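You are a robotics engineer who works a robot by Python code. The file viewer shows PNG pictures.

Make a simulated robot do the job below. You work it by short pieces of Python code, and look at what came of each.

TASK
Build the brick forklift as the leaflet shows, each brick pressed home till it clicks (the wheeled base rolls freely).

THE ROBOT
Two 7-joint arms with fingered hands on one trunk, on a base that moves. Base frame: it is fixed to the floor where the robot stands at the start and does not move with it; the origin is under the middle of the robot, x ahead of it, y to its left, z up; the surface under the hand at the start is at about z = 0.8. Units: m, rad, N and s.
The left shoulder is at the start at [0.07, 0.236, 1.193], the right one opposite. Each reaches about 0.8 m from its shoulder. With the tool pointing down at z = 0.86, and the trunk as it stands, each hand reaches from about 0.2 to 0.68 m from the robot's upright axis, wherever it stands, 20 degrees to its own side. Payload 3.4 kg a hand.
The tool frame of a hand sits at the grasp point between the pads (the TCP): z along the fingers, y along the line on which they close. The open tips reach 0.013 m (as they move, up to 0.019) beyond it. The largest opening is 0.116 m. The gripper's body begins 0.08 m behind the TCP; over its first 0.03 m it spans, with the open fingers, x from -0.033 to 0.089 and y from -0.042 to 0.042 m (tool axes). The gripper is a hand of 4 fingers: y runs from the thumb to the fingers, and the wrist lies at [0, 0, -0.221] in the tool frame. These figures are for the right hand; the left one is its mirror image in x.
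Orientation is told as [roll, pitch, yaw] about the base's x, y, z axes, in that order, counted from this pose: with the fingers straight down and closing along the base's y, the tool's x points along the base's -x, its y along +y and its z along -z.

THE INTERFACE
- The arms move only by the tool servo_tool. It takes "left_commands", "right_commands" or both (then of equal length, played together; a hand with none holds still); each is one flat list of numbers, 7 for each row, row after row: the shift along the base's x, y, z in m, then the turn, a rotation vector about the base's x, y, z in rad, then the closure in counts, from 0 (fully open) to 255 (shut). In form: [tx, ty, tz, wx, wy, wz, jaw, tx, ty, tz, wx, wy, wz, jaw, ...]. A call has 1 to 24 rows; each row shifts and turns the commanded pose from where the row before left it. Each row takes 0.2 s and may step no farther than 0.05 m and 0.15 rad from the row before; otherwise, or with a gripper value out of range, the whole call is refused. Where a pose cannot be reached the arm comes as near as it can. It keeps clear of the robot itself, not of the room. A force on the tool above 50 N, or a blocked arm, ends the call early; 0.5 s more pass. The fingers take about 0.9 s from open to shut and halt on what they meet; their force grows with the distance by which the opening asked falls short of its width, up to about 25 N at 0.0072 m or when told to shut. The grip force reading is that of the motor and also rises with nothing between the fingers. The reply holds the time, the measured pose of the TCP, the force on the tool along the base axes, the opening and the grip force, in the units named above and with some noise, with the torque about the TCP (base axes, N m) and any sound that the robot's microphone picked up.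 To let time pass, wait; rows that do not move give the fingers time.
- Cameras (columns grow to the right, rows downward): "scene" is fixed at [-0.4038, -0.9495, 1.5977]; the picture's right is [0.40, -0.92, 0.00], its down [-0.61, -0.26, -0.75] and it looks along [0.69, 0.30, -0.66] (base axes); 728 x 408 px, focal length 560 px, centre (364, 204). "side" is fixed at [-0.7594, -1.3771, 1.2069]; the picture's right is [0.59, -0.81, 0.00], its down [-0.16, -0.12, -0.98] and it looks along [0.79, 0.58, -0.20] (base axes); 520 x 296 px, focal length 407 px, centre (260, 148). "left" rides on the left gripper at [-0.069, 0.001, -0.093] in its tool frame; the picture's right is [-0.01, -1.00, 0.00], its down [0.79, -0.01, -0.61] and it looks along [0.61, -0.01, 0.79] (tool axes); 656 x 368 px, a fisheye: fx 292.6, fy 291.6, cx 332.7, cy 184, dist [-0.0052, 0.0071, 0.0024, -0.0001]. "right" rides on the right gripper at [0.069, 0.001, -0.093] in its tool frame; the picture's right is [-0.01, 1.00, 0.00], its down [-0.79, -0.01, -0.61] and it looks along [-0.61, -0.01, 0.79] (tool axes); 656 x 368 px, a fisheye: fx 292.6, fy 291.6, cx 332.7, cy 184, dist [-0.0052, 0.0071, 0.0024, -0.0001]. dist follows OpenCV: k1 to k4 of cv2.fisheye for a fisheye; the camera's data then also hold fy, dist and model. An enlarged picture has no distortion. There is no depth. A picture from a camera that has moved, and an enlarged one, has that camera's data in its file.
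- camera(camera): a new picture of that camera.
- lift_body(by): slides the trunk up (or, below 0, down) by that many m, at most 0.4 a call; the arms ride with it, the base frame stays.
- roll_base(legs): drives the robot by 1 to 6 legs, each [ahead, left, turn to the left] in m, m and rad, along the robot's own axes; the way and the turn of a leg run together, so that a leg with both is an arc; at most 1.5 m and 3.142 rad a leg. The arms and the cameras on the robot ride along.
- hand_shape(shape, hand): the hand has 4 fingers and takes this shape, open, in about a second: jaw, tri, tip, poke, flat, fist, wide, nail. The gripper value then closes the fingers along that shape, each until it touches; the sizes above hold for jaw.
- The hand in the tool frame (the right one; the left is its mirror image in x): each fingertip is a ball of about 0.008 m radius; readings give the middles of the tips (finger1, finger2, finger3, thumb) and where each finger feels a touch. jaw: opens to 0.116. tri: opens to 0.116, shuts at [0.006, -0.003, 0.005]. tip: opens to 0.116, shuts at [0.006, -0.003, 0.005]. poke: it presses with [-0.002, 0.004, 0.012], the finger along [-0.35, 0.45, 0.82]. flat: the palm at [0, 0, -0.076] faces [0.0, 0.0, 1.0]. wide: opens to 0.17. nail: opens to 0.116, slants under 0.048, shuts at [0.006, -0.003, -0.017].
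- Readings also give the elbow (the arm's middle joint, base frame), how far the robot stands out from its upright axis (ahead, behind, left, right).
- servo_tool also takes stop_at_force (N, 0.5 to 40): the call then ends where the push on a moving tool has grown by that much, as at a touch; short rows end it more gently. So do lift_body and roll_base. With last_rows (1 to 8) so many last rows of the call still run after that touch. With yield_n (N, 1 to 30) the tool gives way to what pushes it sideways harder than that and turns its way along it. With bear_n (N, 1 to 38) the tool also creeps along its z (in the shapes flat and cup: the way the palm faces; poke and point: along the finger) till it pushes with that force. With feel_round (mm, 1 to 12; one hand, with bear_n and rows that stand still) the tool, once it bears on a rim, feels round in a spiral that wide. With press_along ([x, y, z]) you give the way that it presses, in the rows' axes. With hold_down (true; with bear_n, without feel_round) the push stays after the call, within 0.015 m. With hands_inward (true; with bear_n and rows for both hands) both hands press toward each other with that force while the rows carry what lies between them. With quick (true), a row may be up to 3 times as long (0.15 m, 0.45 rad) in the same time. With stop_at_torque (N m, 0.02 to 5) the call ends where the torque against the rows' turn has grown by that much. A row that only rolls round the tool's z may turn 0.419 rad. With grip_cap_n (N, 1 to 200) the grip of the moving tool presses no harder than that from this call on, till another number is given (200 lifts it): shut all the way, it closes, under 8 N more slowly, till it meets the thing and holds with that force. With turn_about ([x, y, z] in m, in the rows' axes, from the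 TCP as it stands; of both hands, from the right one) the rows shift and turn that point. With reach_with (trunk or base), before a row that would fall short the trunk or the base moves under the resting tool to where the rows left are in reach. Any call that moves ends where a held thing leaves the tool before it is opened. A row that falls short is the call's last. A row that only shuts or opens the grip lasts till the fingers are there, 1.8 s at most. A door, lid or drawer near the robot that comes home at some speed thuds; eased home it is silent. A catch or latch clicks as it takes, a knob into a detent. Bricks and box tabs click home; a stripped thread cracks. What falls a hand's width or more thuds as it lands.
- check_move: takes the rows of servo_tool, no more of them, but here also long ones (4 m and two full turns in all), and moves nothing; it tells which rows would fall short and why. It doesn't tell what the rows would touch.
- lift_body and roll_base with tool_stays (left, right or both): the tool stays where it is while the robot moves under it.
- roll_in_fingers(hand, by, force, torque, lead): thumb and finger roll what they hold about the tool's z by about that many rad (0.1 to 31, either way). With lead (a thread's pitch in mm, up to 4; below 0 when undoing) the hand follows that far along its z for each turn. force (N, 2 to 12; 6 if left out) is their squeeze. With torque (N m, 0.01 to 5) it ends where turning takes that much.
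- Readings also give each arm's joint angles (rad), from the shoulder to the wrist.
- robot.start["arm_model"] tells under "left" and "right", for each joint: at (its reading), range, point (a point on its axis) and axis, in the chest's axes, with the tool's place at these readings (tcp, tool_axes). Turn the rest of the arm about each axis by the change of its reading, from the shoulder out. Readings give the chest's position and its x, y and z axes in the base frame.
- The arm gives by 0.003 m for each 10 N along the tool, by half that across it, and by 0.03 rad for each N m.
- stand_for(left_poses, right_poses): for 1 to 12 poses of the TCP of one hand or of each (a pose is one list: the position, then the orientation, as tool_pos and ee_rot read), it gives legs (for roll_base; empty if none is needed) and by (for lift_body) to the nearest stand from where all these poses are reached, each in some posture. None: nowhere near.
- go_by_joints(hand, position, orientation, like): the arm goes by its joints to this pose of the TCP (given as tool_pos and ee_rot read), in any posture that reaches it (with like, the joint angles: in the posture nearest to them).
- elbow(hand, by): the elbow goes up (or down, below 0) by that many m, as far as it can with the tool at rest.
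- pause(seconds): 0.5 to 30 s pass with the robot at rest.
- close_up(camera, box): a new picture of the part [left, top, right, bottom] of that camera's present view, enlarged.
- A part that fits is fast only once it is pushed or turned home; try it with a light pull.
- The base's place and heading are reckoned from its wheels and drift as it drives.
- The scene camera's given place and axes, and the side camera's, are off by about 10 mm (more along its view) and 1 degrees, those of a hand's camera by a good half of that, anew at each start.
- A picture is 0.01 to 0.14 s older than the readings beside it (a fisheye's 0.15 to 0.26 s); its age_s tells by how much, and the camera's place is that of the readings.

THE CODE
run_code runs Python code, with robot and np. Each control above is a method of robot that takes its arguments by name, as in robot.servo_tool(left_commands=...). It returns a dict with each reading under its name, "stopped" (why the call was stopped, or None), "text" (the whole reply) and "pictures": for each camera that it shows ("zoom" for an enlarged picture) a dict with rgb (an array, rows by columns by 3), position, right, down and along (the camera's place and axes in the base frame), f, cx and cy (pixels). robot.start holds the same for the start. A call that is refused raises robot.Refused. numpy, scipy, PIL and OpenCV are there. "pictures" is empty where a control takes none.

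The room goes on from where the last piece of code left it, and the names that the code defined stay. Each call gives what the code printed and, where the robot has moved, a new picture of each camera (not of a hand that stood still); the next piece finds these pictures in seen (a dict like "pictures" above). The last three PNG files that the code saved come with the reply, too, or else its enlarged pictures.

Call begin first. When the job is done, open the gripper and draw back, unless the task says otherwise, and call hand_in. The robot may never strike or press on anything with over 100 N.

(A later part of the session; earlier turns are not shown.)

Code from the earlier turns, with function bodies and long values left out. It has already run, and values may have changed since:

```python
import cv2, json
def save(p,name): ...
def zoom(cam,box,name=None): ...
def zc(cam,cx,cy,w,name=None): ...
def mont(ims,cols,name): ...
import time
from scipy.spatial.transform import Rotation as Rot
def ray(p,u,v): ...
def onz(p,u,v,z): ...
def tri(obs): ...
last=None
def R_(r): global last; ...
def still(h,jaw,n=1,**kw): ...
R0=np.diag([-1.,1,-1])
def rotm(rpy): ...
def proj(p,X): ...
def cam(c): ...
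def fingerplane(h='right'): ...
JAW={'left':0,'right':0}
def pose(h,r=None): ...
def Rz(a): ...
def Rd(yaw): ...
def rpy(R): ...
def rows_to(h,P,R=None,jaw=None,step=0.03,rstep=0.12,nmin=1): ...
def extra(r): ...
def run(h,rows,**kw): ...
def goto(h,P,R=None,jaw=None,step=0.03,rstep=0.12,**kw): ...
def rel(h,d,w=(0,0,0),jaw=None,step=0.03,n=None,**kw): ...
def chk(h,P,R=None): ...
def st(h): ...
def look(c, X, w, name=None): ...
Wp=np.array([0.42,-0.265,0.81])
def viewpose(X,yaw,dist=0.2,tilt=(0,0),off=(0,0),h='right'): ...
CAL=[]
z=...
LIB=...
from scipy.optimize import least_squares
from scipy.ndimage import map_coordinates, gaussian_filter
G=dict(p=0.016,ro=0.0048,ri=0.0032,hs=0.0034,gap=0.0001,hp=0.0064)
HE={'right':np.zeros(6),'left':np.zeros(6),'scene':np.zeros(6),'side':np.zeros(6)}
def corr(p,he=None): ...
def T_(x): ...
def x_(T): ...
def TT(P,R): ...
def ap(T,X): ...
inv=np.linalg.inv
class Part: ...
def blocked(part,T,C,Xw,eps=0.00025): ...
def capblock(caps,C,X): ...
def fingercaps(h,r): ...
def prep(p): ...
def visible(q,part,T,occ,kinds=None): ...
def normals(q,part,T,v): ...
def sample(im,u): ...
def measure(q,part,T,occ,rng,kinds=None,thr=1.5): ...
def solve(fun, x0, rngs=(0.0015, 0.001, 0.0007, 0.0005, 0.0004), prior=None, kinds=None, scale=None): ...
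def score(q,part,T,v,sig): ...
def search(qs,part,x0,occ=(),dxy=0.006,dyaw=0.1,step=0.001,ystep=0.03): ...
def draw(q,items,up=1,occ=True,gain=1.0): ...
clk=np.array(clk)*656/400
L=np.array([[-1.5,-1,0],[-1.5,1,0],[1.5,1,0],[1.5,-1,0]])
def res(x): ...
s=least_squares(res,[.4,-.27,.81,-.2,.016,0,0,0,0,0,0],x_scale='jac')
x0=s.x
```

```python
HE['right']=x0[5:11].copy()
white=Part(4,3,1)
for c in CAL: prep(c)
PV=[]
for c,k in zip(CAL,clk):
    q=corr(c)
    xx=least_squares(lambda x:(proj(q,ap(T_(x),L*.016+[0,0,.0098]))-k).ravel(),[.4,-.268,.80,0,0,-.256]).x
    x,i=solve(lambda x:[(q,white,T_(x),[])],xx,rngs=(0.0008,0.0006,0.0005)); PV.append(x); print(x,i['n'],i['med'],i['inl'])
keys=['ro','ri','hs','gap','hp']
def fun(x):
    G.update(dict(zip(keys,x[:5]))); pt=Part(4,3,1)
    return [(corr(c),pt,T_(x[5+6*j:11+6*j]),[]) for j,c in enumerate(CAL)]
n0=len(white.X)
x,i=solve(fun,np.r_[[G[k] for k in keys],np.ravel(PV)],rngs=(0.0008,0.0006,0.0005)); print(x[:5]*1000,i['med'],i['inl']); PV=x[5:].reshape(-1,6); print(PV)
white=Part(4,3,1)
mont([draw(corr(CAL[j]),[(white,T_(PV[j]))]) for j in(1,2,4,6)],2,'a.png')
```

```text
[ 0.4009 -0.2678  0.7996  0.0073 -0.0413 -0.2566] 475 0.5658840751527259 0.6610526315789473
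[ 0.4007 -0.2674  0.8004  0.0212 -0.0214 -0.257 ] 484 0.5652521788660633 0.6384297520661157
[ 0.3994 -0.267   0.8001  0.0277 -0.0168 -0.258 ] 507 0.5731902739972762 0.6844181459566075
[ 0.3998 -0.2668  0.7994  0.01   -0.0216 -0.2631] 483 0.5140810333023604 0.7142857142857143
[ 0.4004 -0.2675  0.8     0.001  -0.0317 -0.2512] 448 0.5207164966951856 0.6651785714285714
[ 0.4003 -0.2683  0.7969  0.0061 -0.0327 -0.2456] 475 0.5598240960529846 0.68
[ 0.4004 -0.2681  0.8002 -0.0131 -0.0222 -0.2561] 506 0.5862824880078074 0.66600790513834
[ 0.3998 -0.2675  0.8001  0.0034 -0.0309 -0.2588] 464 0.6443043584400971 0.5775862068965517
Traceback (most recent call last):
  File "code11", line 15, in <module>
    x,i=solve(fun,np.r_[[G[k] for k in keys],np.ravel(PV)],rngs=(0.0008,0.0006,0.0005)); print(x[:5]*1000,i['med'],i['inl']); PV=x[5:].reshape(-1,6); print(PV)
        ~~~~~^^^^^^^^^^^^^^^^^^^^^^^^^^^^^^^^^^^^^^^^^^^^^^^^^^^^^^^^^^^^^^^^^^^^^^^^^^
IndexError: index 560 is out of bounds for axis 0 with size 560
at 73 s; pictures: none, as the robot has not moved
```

```python
LIB=LIB.replace("n=max(2,int(L/0.002))","n=max(2,int(round(L/0.002)))"); he=dict(HE); exec(LIB); HE.update(he); open('lib.py','w').write(LIB)
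t0=time.time()
x,i=solve(fun,np.r_[[G[k] for k in keys],np.ravel(PV)],rngs=(0.0008,0.0006,0.0005)); print(x[:5]*1000,i['med'],i['inl'],time.time()-t0); PV=x[5:].reshape(-1,6); print(PV)
white=Part(4,3,1)
mont([draw(corr(CAL[j]),[(white,T_(PV[j]))]) for j in(1,2,4,6)],2,'a.png')
```

```text
Traceback (most recent call last):
  File "code12", line 4, in <module>
    x,i=solve(fun,np.r_[[G[k] for k in keys],np.ravel(PV)],rngs=(0.0008,0.0006,0.0005)); print(x[:5]*1000,i['med'],i['inl'],time.time()-t0); PV=x[5:].reshape(-1,6); print(PV)
        ~~~~~^^^^^^^^^^^^^^^^^^^^^^^^^^^^^^^^^^^^^^^^^^^^^^^^^^^^^^^^^^^^^^^^^^^^^^^^^^
IndexError: index 564 is out of bounds for axis 0 with size 564
at 73 s; pictures: none, as the robot has not moved
```

```python
LIB=LIB.replace("n=max(2,int(round(L/0.002)))","n=max(2,int(round(L/0.0016/4))*3)"); exec(LIB); HE.update(he); open('lib.py','w').write(LIB)
t0=time.time()
x,i=solve(fun,np.r_[[G[k] for k in keys],np.ravel(PV)],rngs=(0.0008,0.0006,0.0005)); print(x[:5]*1000,i['med'],i['inl'],time.time()-t0); PV=x[5:].reshape(-1,6); print(PV)
white=Part(4,3,1)
mont([draw(corr(CAL[j]),[(white,T_(PV[j]))]) for j in(1,2,4,6)],2,'a.png')
```

```text
[4.6311 2.9413 4.1486 0.2285 5.7544] 0.10928566364276307 0.9822798201533985 5.46146035194397
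[[ 0.4005 -0.2678  0.801   0.0011 -0.0348 -0.2565]
 [ 0.4005 -0.2676  0.8017  0.0218 -0.0223 -0.2574]
 [ 0.3995 -0.2673  0.8013  0.0315 -0.0122 -0.2572]
 [ 0.3996 -0.267   0.8008  0.0168 -0.0234 -0.2634]
 [ 0.4003 -0.2674  0.8015  0.0021 -0.0331 -0.2511]
 [ 0.3999 -0.2682  0.7983  0.0016 -0.0328 -0.2459]
 [ 0.4002 -0.2678  0.8014 -0.0201 -0.0246 -0.256 ]
 [ 0.3996 -0.2673  0.8014  0.0011 -0.0317 -0.2589]]
at 73 s; pictures: a.png
```

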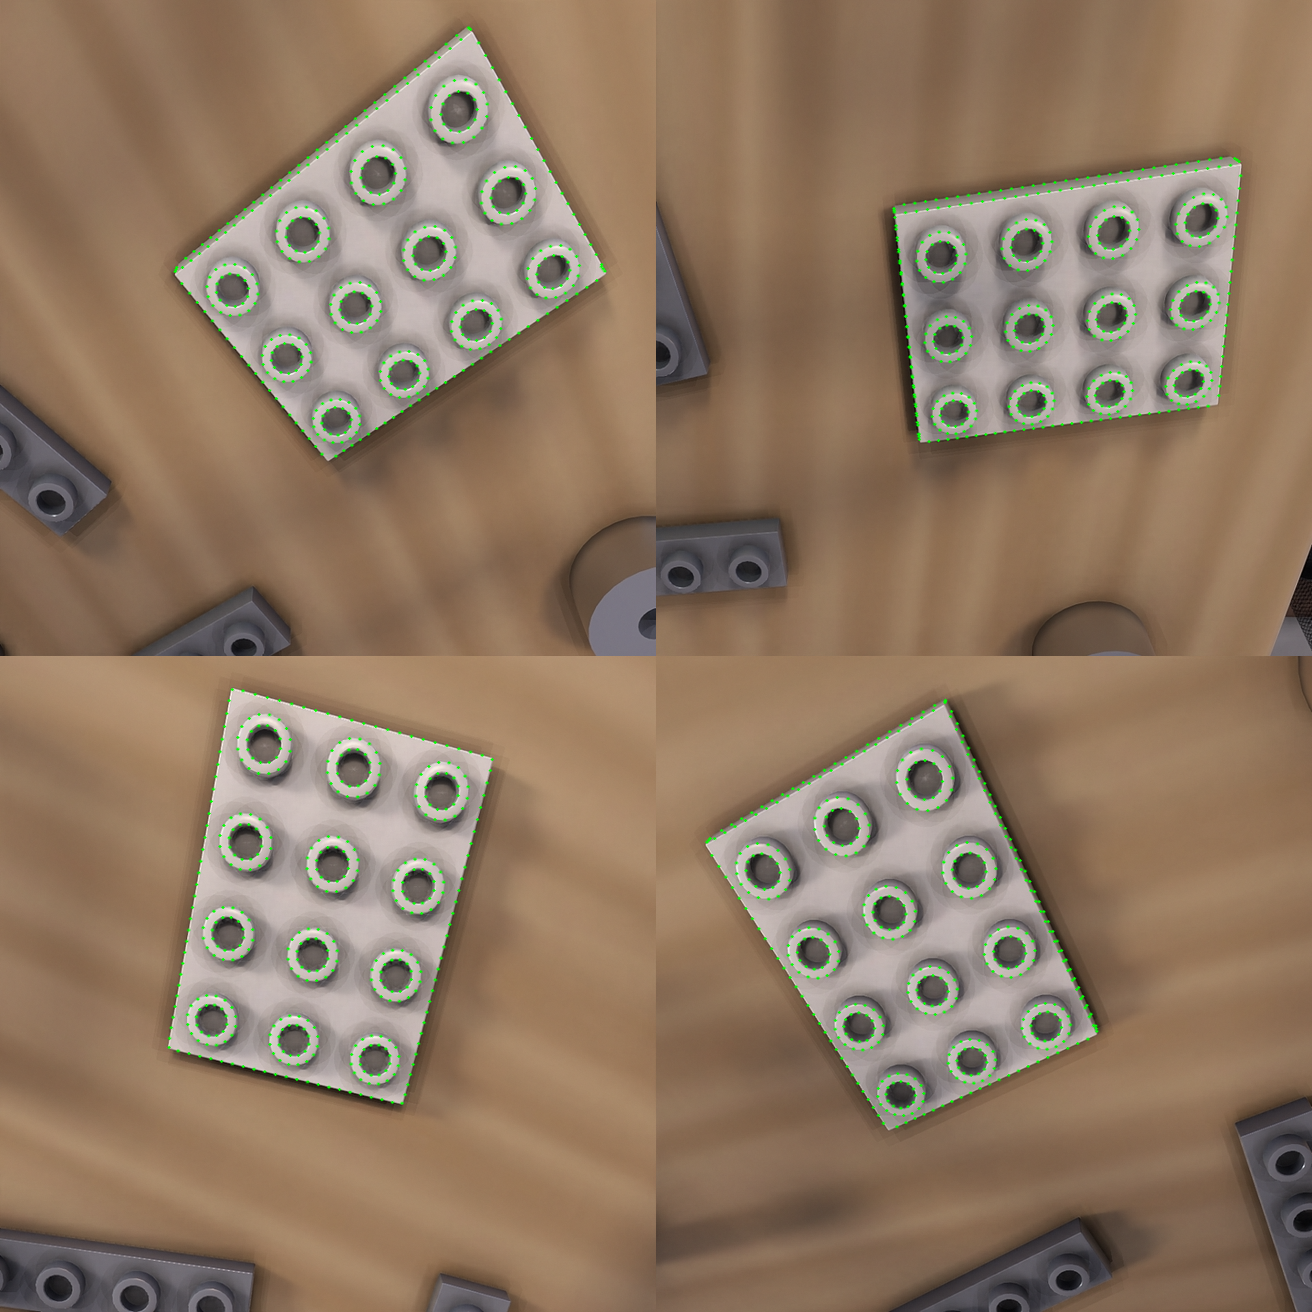

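```python
def camT(q): return TT(q['position'],np.stack([q['right'],q['down'],q['along']],1))
def d6(T): return np.r_[T[:3,3],Rot.from_matrix(T[:3,:3]).as_rotvec()]
CO=[inv(camT(corr(c)))@T_(x) for c,x in zip(CAL,PV)]
def hres(x,CAL,CO,fixs=None):
    o=[]
    for c,A in zip(CAL,CO):
        A=A.copy(); A[:3,3]*=(x[10] if fixs is None else fixs)
        d=d6(inv(T_([x[6],x[7],x[8],0,0,x[9]]))@camT(corr(c,x[:6]))@A); o.append(d/[.0005,.0005,.0005,.004,.004,.004])
    return np.r_[np.ravel(o),x[:3]/.02,x[3:6]/.01,(x[10]-1)/.03]
for fs in (None,1.0):
    s=least_squares(hres,np.r_[np.zeros(6),.4,-.268,.8,-.256,1],args=(CAL,CO,fs),x_scale='jac'); print(s.x); print(s.fun[:48].reshape(-1,6)*[.5,.5,.5,4,4,4])
HE['right']=s.x[:6].copy()
for c in CAL:
    P,R=c['tool']; print(d6(inv(TT(P,R))@camT(corr(c,np.zeros(6)))))
```

```text
[-0.0029 -0.0003  0.0111 -0.0029 -0.0019  0.0064  0.4003 -0.2683  0.8032 -0.2494  0.9886]
[[ 0.5158 -0.2136 -0.0585  0.1683 -2.8093 -0.4279]
 [ 0.8936  0.183   0.7536  0.4929  1.7378 -1.1435]
 [ 0.1207  0.129   0.2306  1.2875 -1.6475 -0.8092]
 [-0.8668 -0.0399  0.0104  2.8785  1.7327  1.9306]
 [ 0.573   0.2783  0.2183  2.6861 -0.6811  2.5401]
 [-1.0186 -0.5504 -2.1934  0.7897 -0.2164  0.8462]
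 [-0.3514 -0.1714  0.056  -0.1564  0.5813 -0.2103]
 [ 0.1338  0.3849  0.9829  0.0825  0.3657 -2.7261]]
[-0.0029 -0.0001  0.0109 -0.0029 -0.0021  0.0052  0.3999 -0.2684  0.8018 -0.2492  1.    ]
[[ 0.6226 -0.1319  0.0443  0.1351 -2.8033 -0.4246]
 [ 0.9573  0.2217  0.8399  0.4626  1.7212 -1.1404]
 [-0.0164  0.1949  0.241   1.2699 -1.6786 -0.8062]
 [-0.8253 -0.0733 -0.4143  2.899   1.665   1.9263]
 [ 0.327   0.2748  0.3863  2.7273 -0.6553  2.5409]
 [-0.8691 -0.3977 -2.3704  0.7379 -0.1384  0.834 ]
 [-0.2043 -0.0432  0.1428 -0.1776  0.6079 -0.2071]
 [ 0.0082 -0.0454  1.1304  0.0487  0.3713 -2.7229]]
[ 0.0678  0.0016 -0.0916 -0.5073 -0.5153  1.5185]
[ 0.0681 -0.0002 -0.092  -0.5089 -0.5138  1.5197]
[ 0.0677  0.0017 -0.0916 -0.5081 -0.5144  1.5187]
[ 0.0709  0.0018 -0.0915 -0.5093 -0.5126  1.5158]
[ 0.0694  0.002  -0.0921 -0.5079 -0.5132  1.5176]
[ 0.0708  0.0015 -0.0911 -0.51   -0.511   1.5171]
[ 0.0693  0.0006 -0.0925 -0.5069 -0.5124  1.518 ]
[ 0.0691  0.0021 -0.0942 -0.5101 -0.5153  1.5196]
at 73 s; pictures: none, as the robot has not moved
```

```python
def h2(x,TL,CO):
    X=TT(x[:3],Rot.from_rotvec(x[3:6]).as_matrix())
    return np.concatenate([d6(inv(T_([x[6],x[7],x[8],0,0,x[9]]))@Tt@X@A)/[.0005,.0005,.0005,.004,.004,.004] for Tt,A in zip(TL,CO)])
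TL=[TT(*c['tool']) for c in CAL]
s2=least_squares(h2,[.069,.001,-.093,-.508,-.514,1.518,.4,-.268,.8,-.25],args=(TL,CO),x_scale='jac'); print(s2.x); print(s2.fun.reshape(-1,6)*[.5,.5,.5,4,4,4])
for k in range(4):
    r=R_(robot.pause(seconds=0.5)); c=cam('right'); rr=robot.camera(camera='right')
    print(r['right_tool_pos'],r['right_ee_rot'],c['position'],c['along'], [k for k in rr if k not in('pictures','text')][:5])
print(rr['text'])
```

```text
[ 0.0673 -0.002  -0.0863 -0.5121 -0.5143  1.5306  0.4002 -0.2692  0.8014 -0.2518]
[[-0.98   -0.2827  0.5219  0.6083 -1.0096  0.4723]
 [-0.7663  0.7215  0.8655 -1.6165  1.599   0.245 ]
 [ 0.1752 -0.4262  0.6807 -0.3173 -1.5915 -0.0675]
 [ 0.7368  0.7761 -0.2035  0.1941  3.1007 -0.0172]
 [ 0.5287 -0.1802  0.2368  1.2233 -0.266   2.1855]
 [ 0.9373 -0.3477 -1.0152 -1.7901 -1.4084 -1.1482]
 [-0.1674  0.4697 -0.1908 -0.6568  0.3544 -0.6423]
 [-0.4644 -0.7304 -0.8954 -1.9282  3.3065 -1.0277]]
[0.4437, -0.2269, 0.8962] [0.0, 0.002, -0.001] [ 0.3748 -0.2249  0.9905] [ 0.6068 -0.0059 -0.7949] ['stopped', 'taken']
[0.4437, -0.2269, 0.8962] [0.0, 0.002, -0.001] [ 0.3748 -0.2249  0.9906] [ 0.6068 -0.0059 -0.7948] ['stopped', 'taken']
[0.4437, -0.2268, 0.8962] [0.0, 0.002, -0.001] [ 0.3748 -0.2249  0.9905] [ 0.6068 -0.0059 -0.7949] ['stopped', 'taken']
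[0.4437, -0.2268, 0.8962] [0.0, 0.002, -0.001] [ 0.3748 -0.2249  0.9906] [ 0.6068 -0.0059 -0.7949] ['stopped', 'taken']
taken
at 75 s; pictures: scene, side
```

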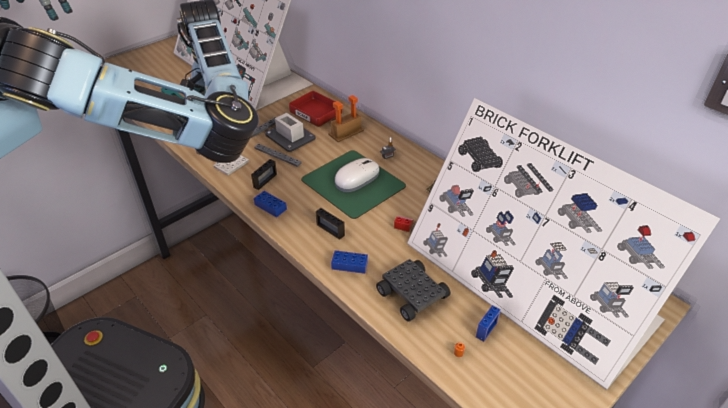

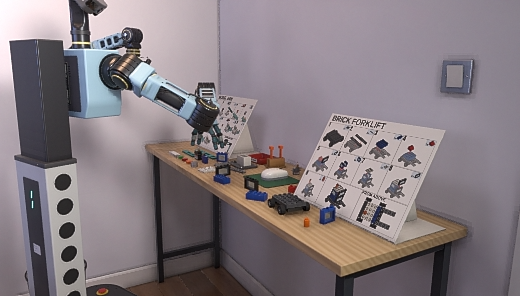

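```python
XC={'right':TT([0.0674,-0.002,-0.087],Rot.from_rotvec([-0.5121,-0.5143,1.5300]).as_matrix())}
ZT=0.8012
goto('right',[0.47,-0.30,0.915],Rd(0)); R_(robot.pause(seconds=0.5))
p=cam('right'); p['cam']='right'; p=corr(p)
za=prep(corr(look('right',[0.49,-0.31,0.81],250,'a.png')))
c0=corr(dict(CAL[0]['raw'],cam='right'))
save(c0,'b.png')
```

```text
at 76 s; pictures: scene, right, side, a.png, b.png
```

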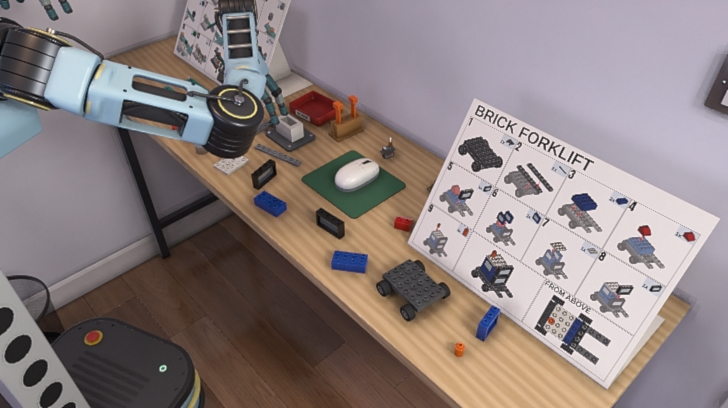

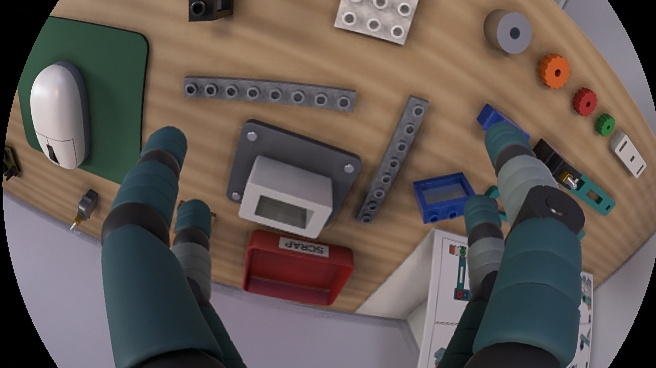

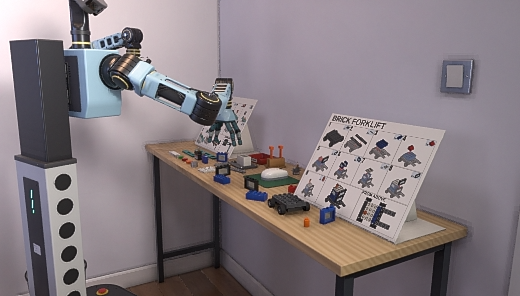

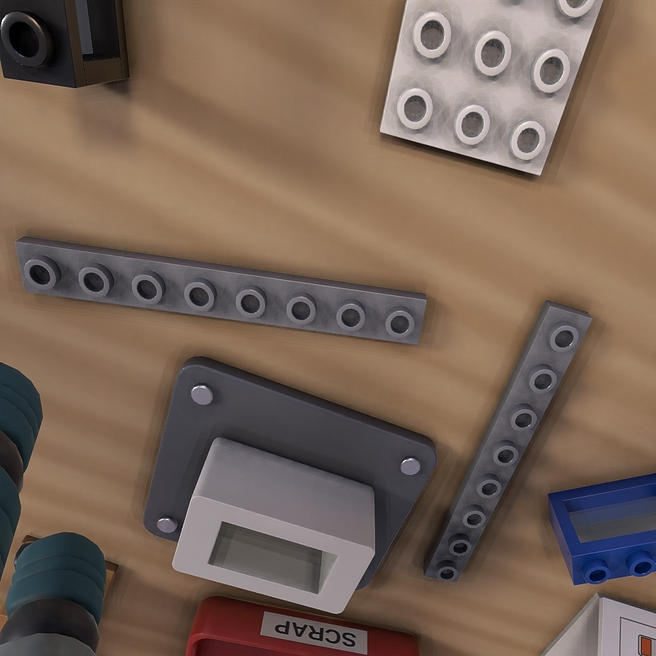

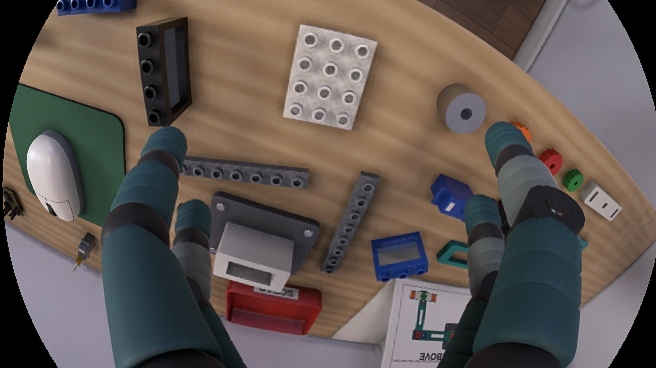

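```python
fork=Part(8,1,1)
def init2(q,part,a,b,z=None):
    z=(ZT if z is None else z)+part.h+G['hs']
    A=onz(q,*a,z); B=onz(q,*b,z); c=(A+B)/2
    return np.array([c[0],c[1],z-part.h-G['hs'],0,0,np.arctan2(B[1]-A[1],B[0]-A[0])]),np.linalg.norm(B-A)
def fit6(qs,part,x0,occ=(),tilt=0.004,rngs=(0.0015,0.001,0.0007,0.0005,0.0004),kinds=None,sz=0.003):
    x0=np.array(x0,float)
    return solve(lambda x:[(q,part,T_(x),list(occ)) for q in qs],x0,rngs,prior=lambda x:np.r_[(x[2]-x0[2])/sz,(x[3:5]-x0[3:5])/tilt],kinds=kinds)
OBJ={}
for n,a,b in [('f1',(39,273),(399,323)),('f2',(447,573),(562,338))]:
    x,l=init2(za,fork,a,b); x,i=fit6([za],fork,x); OBJ[n]=x; print(n,l,x,i['med'],i['inl'])
def ortho(qs,z,xr,yr,res=0.0005):
    xs=np.arange(xr[1],xr[0],-res); ys=np.arange(yr[1],yr[0],-res); Y,X=np.meshgrid(ys,xs); out=None
    for q in qs:
        uv=proj(q,np.stack([X,Y,np.full_like(X,z)],-1)).astype(np.float32)
        im=cv2.remap(np.ascontiguousarray(q['rgb']),uv[...,0],uv[...,1],cv2.INTER_LINEAR)
        out=im if out is None else np.where(im.sum(2,keepdims=True)>0,im,out)
    for v in np.arange(np.ceil(xr[0]/.02)*.02,xr[1],.02):
        k=int((xr[1]-v)/res); cv2.line(out,(0,k),(12,k),(255,255,0),1); cv2.putText(out,'%.2f'%v,(14,k+4),0,.35,(255,255,0))
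    for v in np.arange(np.ceil(yr[0]/.04)*.04,yr[1],.04):
        k=int((yr[1]-v)/res); cv2.line(out,(k,0),(k,12),(255,255,0),1); cv2.putText(out,'%.2f'%v,(k-18,24),0,.35,(255,255,0))
    return out
mont([ortho([p,za],ZT+.006,(.38,.68),(-.46,-.08))],1,'a.png')
# socket corners
for a,b in [((247,181),(218,251)),((333,206),(290,260)),((318,238),(282,290)),((240,214),(213,278))]:
    print(tri([(p,*a),(c0,*b)]))
for uv in [(190,357),(437,440),(143,525)]: print(onz(za,*uv,ZT+.006))
print('bw1',[onz(za,*uv,ZT+.0384) for uv in [(573,586)]],onz(za,549,493,ZT), 'leaf2',onz(p,435,230,ZT))
bw=Part(3,1,6); x,l=init2(p,bw,(433,213),(474,205),z=ZT+0.004);print(x,l)
```

```text
f1 0.11219017046370768 [ 0.4692 -0.3483  0.8018  0.0023 -0.0014  1.4104] 0.08703286547050065 1.0
f2 0.11212667838953606 [ 0.5374 -0.2553  0.8025 -0.0006 -0.0003  2.8473] 0.134407471606225 0.9857142857142858
(array([ 0.5176, -0.3598,  0.8477]), [np.float64(0.0005014900464403487), np.float64(0.000501490046440402)])
(array([ 0.5565, -0.3046,  0.8273]), [np.float64(0.0032449966507952944), np.float64(0.003244996650795314)])
(array([ 0.5773, -0.3152,  0.845 ]), [np.float64(0.0006926653089514867), np.float64(0.0006926653089514341)])
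(array([ 0.533 , -0.3646,  0.8641]), [np.float64(0.00023226425619310084), np.float64(0.00023226425619314277)])
[ 0.4901 -0.3646  0.8072]
[ 0.5254 -0.2785  0.8072]
[ 0.5643 -0.3991  0.8072]
bw1 [array([ 0.5716, -0.2275,  0.8396])] [ 0.5561 -0.23    0.8012] leaf2 [ 0.6208 -0.1953  0.8012]
[ 0.5514 -0.2067  0.8052  0.      0.      1.7607] 0.03522488474787357
at 76 s; pictures: a.png
```

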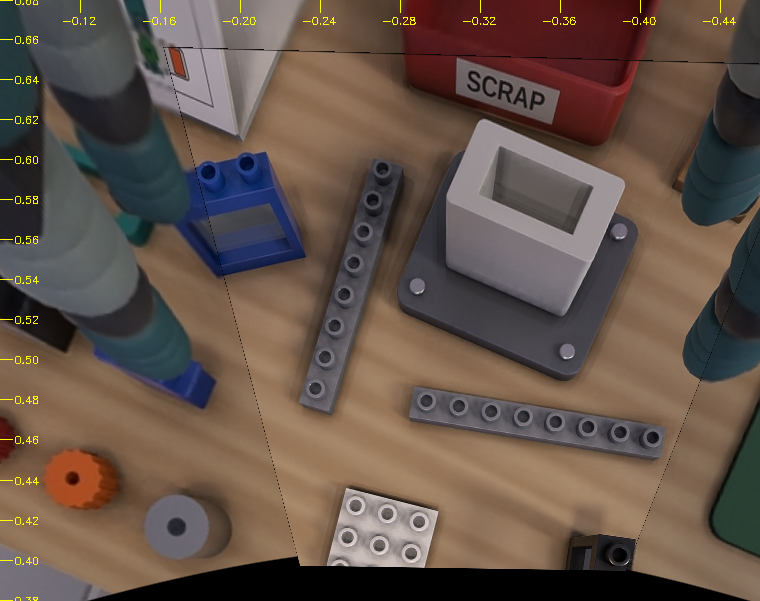

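```python
def jw(w): return float(np.clip(255*(1-w/0.116),0,255))
def toolT(q,h='right'): return camT(q)@inv(XC[h])
def shot(c,Xs,margin=0.006,wmin=110,name=None,caps=True):
    p=cam(c); p['cam']=c; p=corr(p); Xs=np.atleast_2d(Xs); uv=proj(p,Xs); W,H={'scene':(728,408),'side':(520,296)}.get(c,(656,368))
    m=margin*p['f']/np.linalg.norm(Xs.mean(0)-p['position'])
    uv=np.clip(uv,[0,0],[W,H]); lo=uv.min(0)-m; hi=uv.max(0)+m; ce=(lo+hi)/2
    if c in('left','right'): w=hh=min(max(wmin,*(hi-lo)),H)
    else: w=max(wmin*W/656,hi[0]-lo[0],(hi[1]-lo[1])*W/H); hh=w*H/W
    l=min(max(ce[0]-w/2,0),W-w); t=min(max(ce[1]-hh/2,0),H-hh)
    z=zoom(c,[round(l),round(t),round(l+w),round(t+hh)],name); z['cam']=c; q=prep(corr(z)); q['raw0']={k:z[k] for k in('position','right','down','along')}
    if caps: q['caps']=fingercaps('right',last)+fingercaps('left',last)
    return q
def step_to(h,Tnow,Tdes,step=0.02,**kw):
    d=Tdes[:3,3]-Tnow[:3,3]; w=Rot.from_matrix(Tdes[:3,:3]@Tnow[:3,:3].T).as_rotvec()
    print('  move mm',d*1000,'mrad',w*1000)
    return rel(h,d,w,step=step,**kw)
def settle(t=0.5): return R_(robot.pause(seconds=t))
# tool pose in the part's frame: tool x along sx*part x
def grip_in_part(x,z,sx=1,y=0,across=False):
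    R=Rz(np.pi if sx>0 else 0)@R0
    if across: R=Rz(np.pi/2)@R
    return TT([x,y,z],R)
Gf=grip_in_part(0.038,0.0133,sx=-1)
Td=T_(OBJ['f1']*[1,1,1,0,0,1])@Gf; print(Td,rpy(Td[:3,:3]))
P=Td[:3,3]+[0,0,0.1]
print(chk('right',P,Td[:3,:3]))
goto('right',P,Td[:3,:3],jaw=jw(0.030)); 
goto('right',Td[:3,3]+[0,0,0.04],Td[:3,:3]); settle(); st('right')
q=shot('right',ap(T_(OBJ['f1']),fork.X)); x=search([q],fork,OBJ['f1'],dxy=.003,dyaw=.03,ystep=.015); x,i=fit6([q],fork,x); print(x,i['med'],i['inl'],i['n'])
print(x_(inv(T_(x))@toolT(q)))
mont([draw(q,[(fork,T_(x))])],1,'a.png')
```

```text
[[-0.1597 -0.9872  0.      0.4752]
 [-0.9872  0.1597  0.     -0.3108]
 [ 0.      0.     -1.      0.8151]
 [ 0.      0.      0.      1.    ]] [0.     0.     1.4104]
every row is in reach
right fingertips at the last pose, as now bent (base frame): [[0.408, -0.318, 0.911], [0.413, -0.28, 0.911], [0.543, -0.301, 0.91], [0.538, -0.338, 0.911]]
right P [ 0.4739 -0.3123  0.8533] rpy [ 0.006 -0.001  1.414] F [0.16, 0.39, 0.61] M [0.03, 0.01, -0.01] w 0.0291 gf 0.1
[ 0.4694 -0.3468  0.8023  0.0017  0.0001  1.4072] 0.21586881270437935 0.9666666666666667 270
[ 0.0374  0.0019  0.0518  3.1354  0.002  -3.1357]
at 81 s; pictures: scene, right, side, a.png
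```

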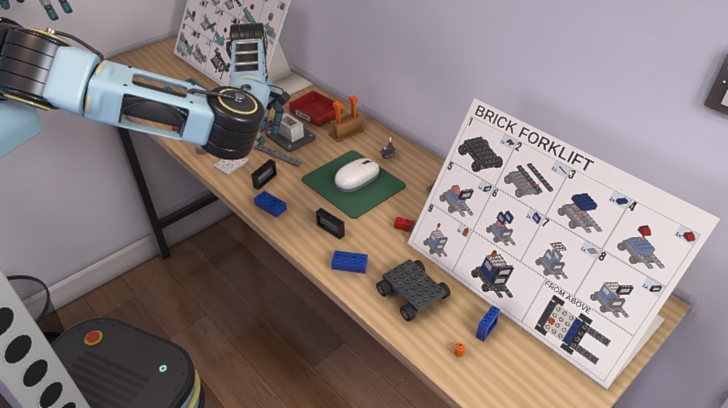

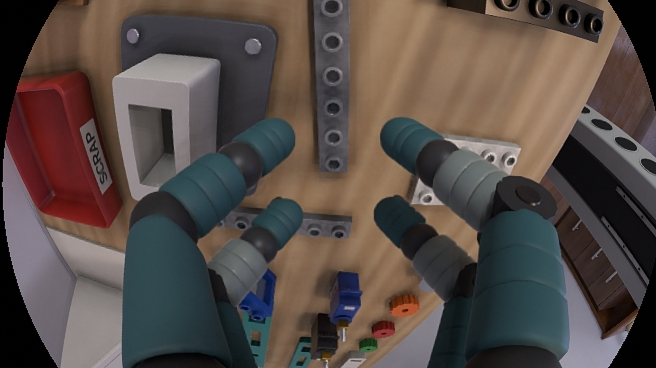

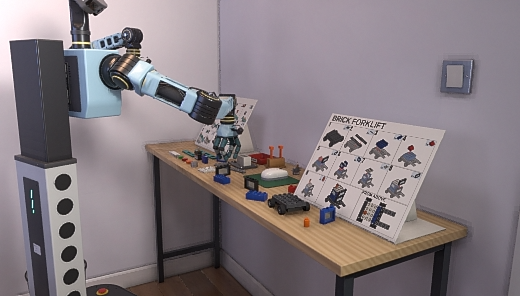

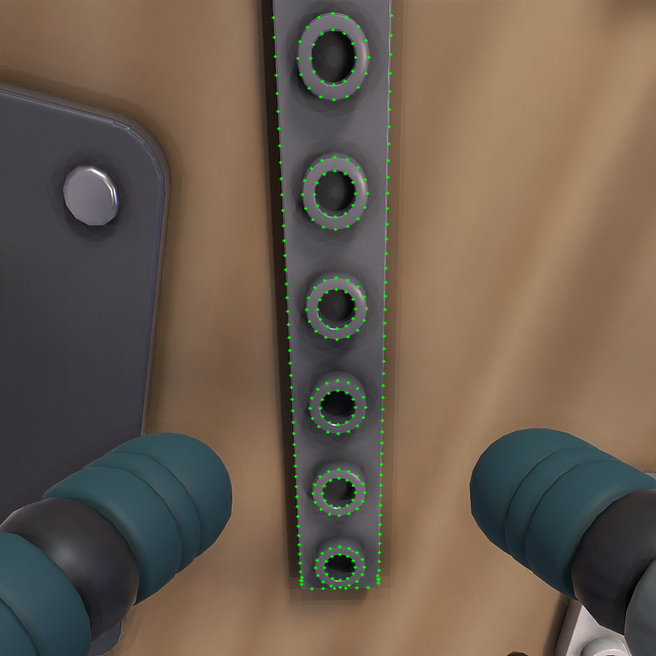

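```python
p1=corr(dict(cam('right'),cam='right')); Tt=toolT(p1)
def intool(q,uv,xp,h='right'):
    Ti=inv(toolT(q,h)); c=ap(Ti,q['position']); d=Ti[:3,:3]@ray(q,*uv); return c+d*(xp-c[0])/d[0]
for uv,xp in [((523,203),.019),((160,217),.019),((272,140),.019),((403,139),.019),((242,160),.019),((437,161),.019)]: print(uv,intool(p1,uv,xp))
z1=corr(zoom('right',[90,20,290,220],'a.png')|{'cam':'right'})
for a,b in [((197,496),(280,122))]: pass
save(za,'b.png')
print(last['right_fingertips'])
```

```text
(523, 203) [ 0.019   0.0513 -0.0344]
(160, 217) [ 0.019  -0.0495 -0.0371]
(272, 140) [ 0.019  -0.0238  0.0024]
(403, 139) [0.019  0.0221 0.0014]
(242, 160) [ 0.019  -0.0317 -0.0102]
(437, 161) [ 0.019   0.0303 -0.0129]
[[0.019, 0.0226, 0.0056], [-0.019, 0.0227, 0.0052], [-0.0193, -0.0224, 0.0053], [0.019, -0.0226, 0.0051]]
at 81 s; pictures: a.png, b.png
```

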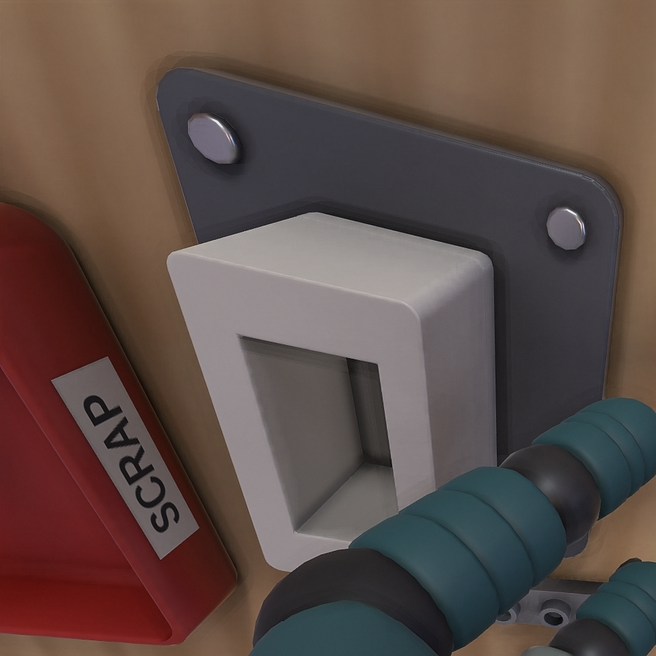

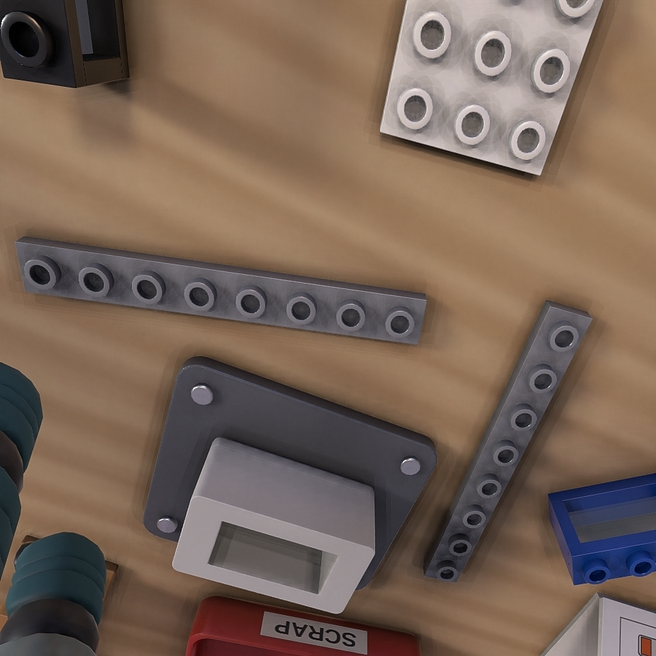

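```python
Tf=T_(x)
for a,b in [((224,521),(379,361)),((208,565),(238,334)),((336,555),(405,530)),((194,496),(419,304)),((171,569),(166,251))]:
    X,e=tri([(za,*a),(z1,*b)]); print(X,np.round(e[0]*1000,1),'in fork frame',ap(inv(Tf),X))
zt=0.8445
for a in [(194,496),(377,545)]: print(ap(inv(Tf),onz(za,*a,zt)))
for a in [(190,357),(437,440)]: print(ap(inv(Tf),onz(za,*a,ZT+.006)))
```

```text
[ 0.5296 -0.3519  0.8477] 0.1 in fork frame [ 0.0047 -0.0601  0.0456]
[ 0.5479 -0.3603  0.8491] 0.1 in fork frame [-0.0005 -0.0795  0.047 ]
[ 0.5478 -0.3164  0.8441] 1.0 in fork frame [ 0.0428 -0.0723  0.042 ]
[ 0.518  -0.3593  0.8489] 0.2 in fork frame [-0.0045 -0.0499  0.0467]
[ 0.5484 -0.3728  0.8504] 0.0 in fork frame [-0.0129 -0.082   0.0483]
[-0.0055 -0.0537  0.0423]
[ 0.0566 -0.0666  0.0423]
[-0.0142 -0.0233  0.005 ]
[ 0.0765 -0.0441  0.005 ]
at 81 s; pictures: none, as the robot has not moved
```

```python
OBJ['f1']=x; Tf=T_(x*[1,1,1,0,0,1])
Td=Tf@grip_in_part(0.040,0.030,sx=-1)
still('right',250,3); JAW['right']=250
step_to('right',toolT(q),Td); settle(); st('right')
r=rel('right',[0,0,-0.011],n=11,stop_at_force=2.0); st('right'); print(r['text'])
q=shot('right',ap(Tf,fork.X)); x2,i=fit6([q],fork,x); print(x2,i['med'],i['inl'],i['n']); print(x_(inv(T_(x2))@toolT(q)))
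mont([draw(q,[(fork,T_(x2))])],1,'a.png')
```

```text
move mm [  2.2054   2.2525 -21.8068] mrad [-3.1597 -7.4417 -5.895 ]
right P [ 0.4772 -0.3087  0.8315] rpy [-0.006  0.005  1.405] F [0.03, -0.04, -0.11] M [-0.02, 0.02, 0.0] w 0.0028 gf 0.2
right P [ 0.4745 -0.3082  0.8213] rpy [-0.006  0.005  1.405] F [0.1, -0.6, 0.0] M [-0.01, -0.02, 0.0] w 0.0028 gf 0.0
t: 86.5
left_tool_pos: [0.3599, 0.1202, 1.1184]
left_ee_rot: [0.001, 0.002, 0.0]
left_wrist_force: [0.3, 0.6, 0.3]
left_moment: [0.0, 0.02, 0.01]
left_gripper_width: 0.1159
left_finger_force: 0.0
left_shape: jaw
left_fingertips: [[-0.0189, 0.0662, 0.0044], [0.0198, 0.0658, 0.006], [0.0196, -0.0661, 0.0047], [-0.019, -0.0653, 0.0047]]
left_joint angles: [1.869, 0.759, -1.384, 2.08, -1.183, 1.799, -0.185]
left_elbow: [0.2749, 0.4011, 1.261]
right_tool_pos: [0.4745, -0.3082, 0.8213]
right_ee_rot: [-0.006, 0.005, 1.405]
right_wrist_force: [0.1, -0.6, 0.0]
right_moment: [-0.01, -0.02, 0.0]
right_gripper_width: 0.0028
right_finger_force: 0.0
right_shape: jaw
right_fingertips: [[0.0187, 0.0089, 0.0044], [-0.0194, 0.0087, 0.0037], [-0.0183, -0.0078, 0.0042], [0.0194, -0.0093, 0.0051]]
right_joint angles: [0.717, 0.942, -0.911, 1.648, -2.046, 1.522, 0.721]
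right_elbow: [0.2031, -0.4476, 1.0718]
right joints allow a turn about the tool's z of: [2.793, -3.665]
trunk travel left (down, up): [-0.7, 0.24]
robot x, y, heading: [0.0004, -0.0012, 0.002]
stands out: [0.53, 0.263, 0.469, 0.52]
chest position: [0.0026, -0.0002, 1.1928]
chest axes: [[1.0, 0.0, -0.0026], [0.0, 1.0, 0.0005], [0.0026, -0.0005, 1.0]]
[ 0.4691 -0.3471  0.8021  0.0019  0.0023  1.4107] 0.4932481328774488 0.6878980891719745 157
[ 0.0387  0.0001  0.0192 -3.1344 -0.0021  3.1379]
at 87 s; pictures: scene, right, side, a.png
```

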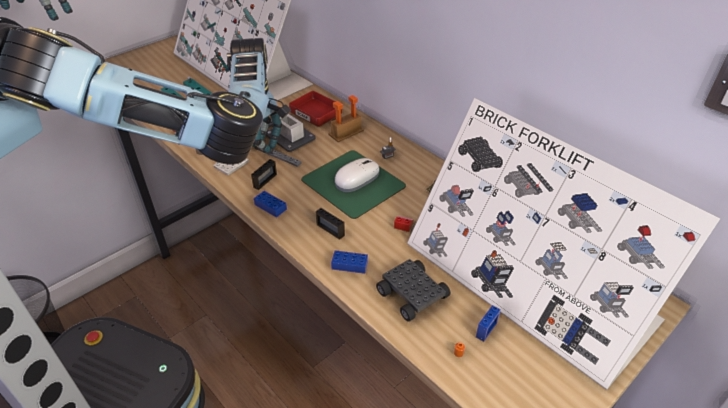

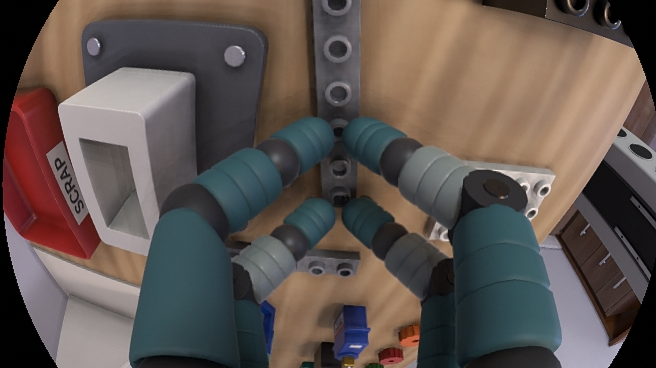

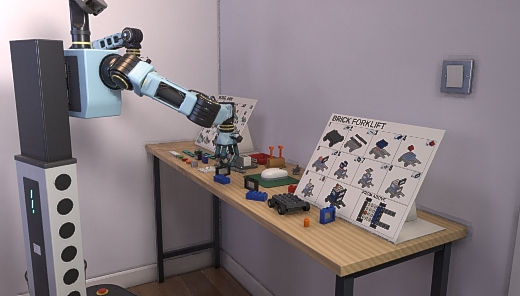

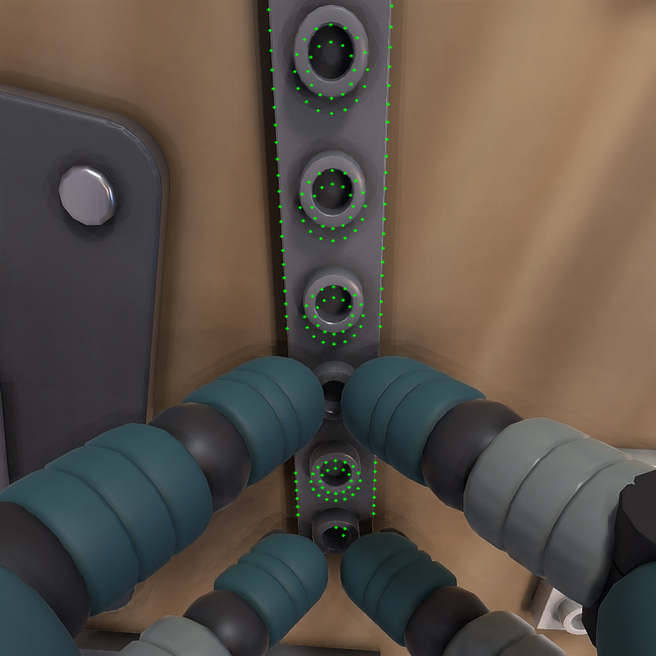

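```python
def locate(qs,part,x0,occ=(),dxy=.004,dyaw=.03,tilt=0.004,sz=0.003,verbose=True,step=0.001):
    qs=qs if isinstance(qs,list) else [qs]
    xs=search(qs,part,x0,occ,dxy=dxy,dyaw=dyaw,ystep=max(dyaw/4,0.015),step=step)
    x,i=fit6(qs,part,xs,occ,tilt=tilt,sz=sz)
    if verbose: print('  fit',x,'n',i['n'],'med %.2f inl %.2f'%(i['med'],i['inl']))
    return x
x2=locate(q,fork,x); print(x_(inv(T_(x2))@toolT(q)))
r=rel('right',[0,0,-0.005],n=10,stop_at_force=2.0); st('right'); settle(); st('right'); print(last['right_fingertips'])
q=shot('right',ap(Tf,fork.X)); x2=locate(q,fork,x); print(x_(inv(T_(x2))@toolT(q)))
mont([draw(q,[(fork,T_(x2))])],1,'a.png')
```

```text
fit [ 0.4688 -0.3489  0.8021  0.001   0.0015  1.4106] n 177 med 0.26 inl 0.95
[ 0.0406  0.0001  0.0192 -3.1353 -0.0029  3.138 ]
  > right_touch: [-, -, -, [0.0178, -0.0033, 0.0095]] | stopped in row 6 (right hand): the force on the tool changed by as much as was asked; the commanded pose now lies on the row's line, as far along as the tool got
  STOPPED stopped in row 6 (right hand): the force on the tool changed by as much as was asked; the commanded pose now lies on the row's line, as far along as the tool got
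right P [ 0.4755 -0.3083  0.8192] rpy [-0.006  0.005  1.405] F [0.4, -0.2, 0.7] M [-0.03, -0.04, 0.05] w 0.0026 gf 0.1
right P [ 0.476  -0.3087  0.8191] rpy [-0.006  0.005  1.405] F [0.14, 0.12, 0.78] M [-0.02, 0.03, 0.02] w 0.0024 gf 0.0
[[0.0187, 0.0089, 0.0044], [-0.0185, 0.0089, 0.0053], [-0.0194, -0.0088, 0.0046], [0.0179, -0.0091, 0.0047]]
  fit [ 0.47   -0.3493  0.8023  0.0015  0.0005  1.4064] n 171 med 0.23 inl 0.94
[ 0.0406  0.0005  0.0182 -3.1348 -0.0032  3.1405]
at 89 s; pictures: scene, side, a.png
```

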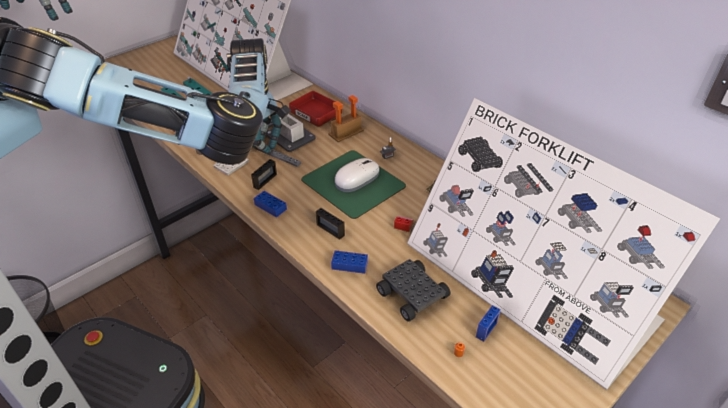

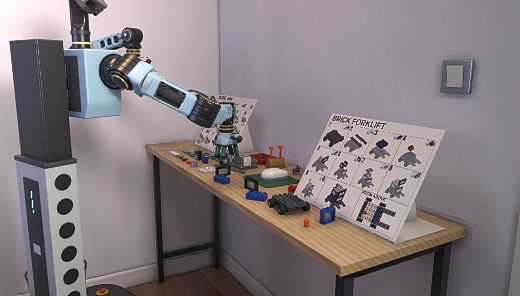

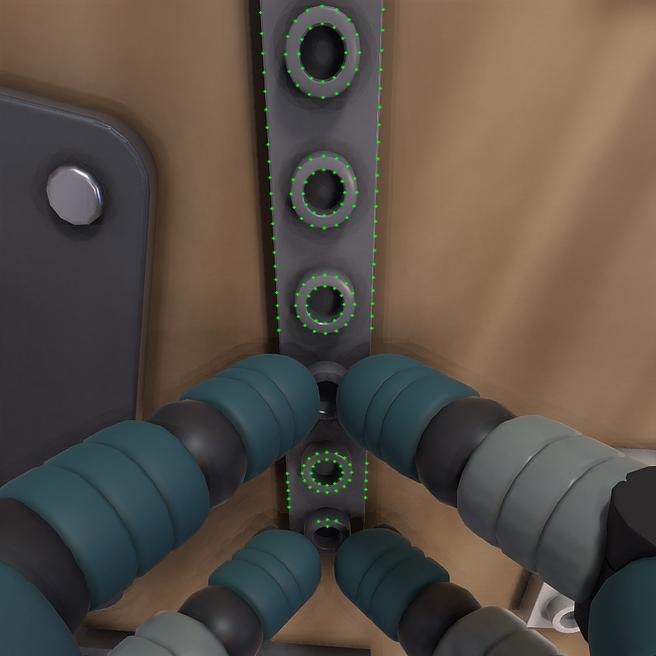

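```python
rel('right',[0,0,-0.0006],n=2); settle(); st('right')
rel('right',Tf[:3,1]*0.012,n=12); settle(); st('right')
rel('right',[0,0,0.022],n=6); still('right',jw(0.026),3); JAW['right']=jw(0.026); settle(); st('right')
x=x2+np.r_[Tf[:3,1]*0.012,0,0,0]
q=shot('right',ap(T_(x),fork.X)); x=locate(q,fork,x,dxy=.008,dyaw=.09); print(x_(inv(T_(x))@toolT(q)))
mont([draw(q,[(fork,T_(x))])],1,'a.png')
```

```text
> right_touch: [[0.0178, 0.0035, 0.01], [-0.017, 0.0035, 0.0093], [-0.0167, -0.0034, 0.01], [0.0178, -0.0042, 0.0099]]
right P [ 0.476  -0.3085  0.8189] rpy [-0.006  0.005  1.403] F [0.08, -0.09, 2.02] M [0.01, 0.0, -0.03] w 0.002 gf 0.1
  > right_touch: [-, [-0.0157, 0.0041, 0.0092], [-0.0165, -0.0041, 0.0108], [0.017, -0.0056, 0.0093]]
right P [ 0.4641 -0.3071  0.8194] rpy [-0.008  0.005  1.403] F [1.39, -0.03, 3.19] M [0.01, -0.02, -0.01] w 0.0035 gf 0.1
right P [ 0.4628 -0.3054  0.8401] rpy [-0.006  0.005  1.405] F [0.14, -0.17, -0.18] M [0.02, 0.0, -0.03] w 0.026 gf 0.0
  fit [ 0.4565 -0.3457  0.8018  0.0011 -0.0005  1.4068] n 263 med 0.20 inl 0.96
[ 0.041   0.0005  0.0392 -3.1357 -0.0047  3.1406]
at 97 s; pictures: scene, right, side, a.png
```

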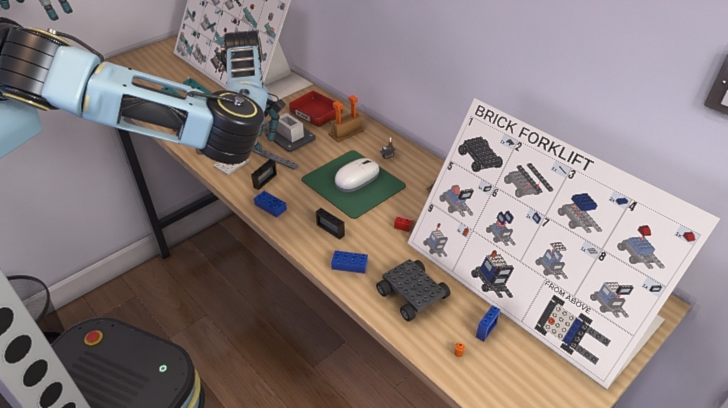

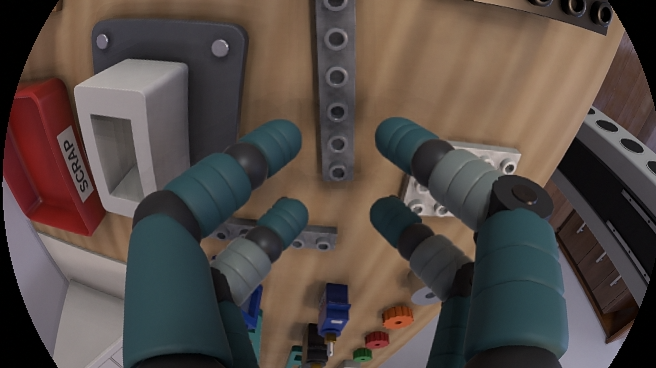

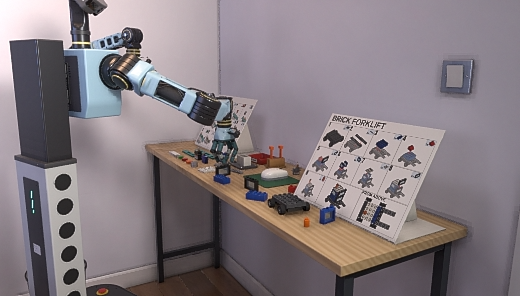

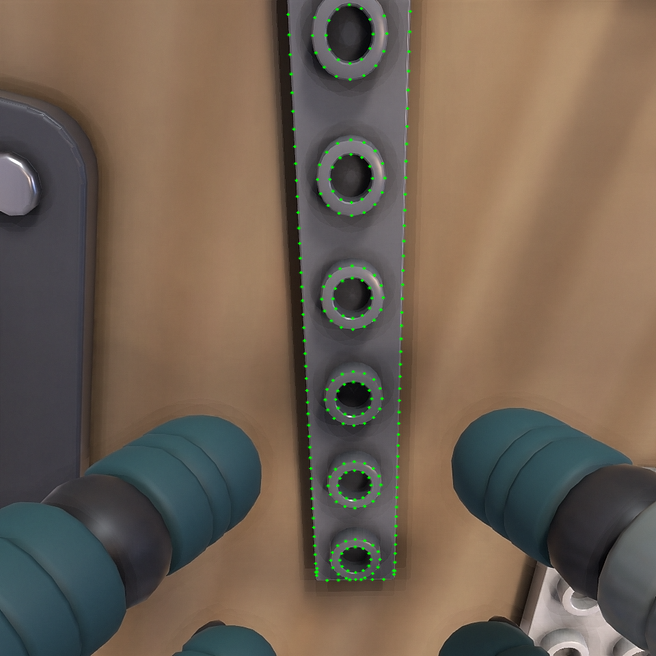

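```python
OBJ['f1']=x; Tf=T_(x*[1,1,1,0,0,1])
step_to('right',toolT(q),Tf@grip_in_part(0.041,0.019,sx=-1),step=0.005,stop_at_force=4)
r=rel('right',[0,0,-0.009],n=18,stop_at_force=2.5); settle(); st('right'); print(last['right_fingertips'],extra(last))
q=shot('right',ap(Tf,fork.X)); x2=locate(q,fork,x); print(x_(inv(T_(x2))@toolT(q)))
mont([draw(q,[(fork,T_(x2))])],1,'a.png')
```

```text
move mm [  0.4081  -0.0352 -20.2326] mrad [5.0074 4.0921 0.9315]
  > stopped in row 18 (right hand): the force on the tool changed by as much as was asked; the commanded pose now lies on the row's line, as far along as the tool got
  STOPPED stopped in row 18 (right hand): the force on the tool changed by as much as was asked; the commanded pose now lies on the row's line, as far along as the tool got
right P [ 0.4627 -0.3073  0.814 ] rpy [-0.006  0.006  1.402] F [-0.03, 0.43, 0.38] M [0.0, -0.02, 0.0] w 0.0265 gf 0.0
[[0.0186, 0.021, 0.0043], [-0.0189, 0.0207, 0.004], [-0.0195, -0.0217, 0.005], [0.0183, -0.0209, 0.0039]] 
  fit [ 0.4573 -0.3464  0.8009 -0.0012 -0.0008  1.4081] n 267 med 0.18 inl 0.94
[ 0.0409  0.0004  0.0118 -3.1374 -0.0043  3.1406]
at 103 s; pictures: scene, right, side, a.png
```

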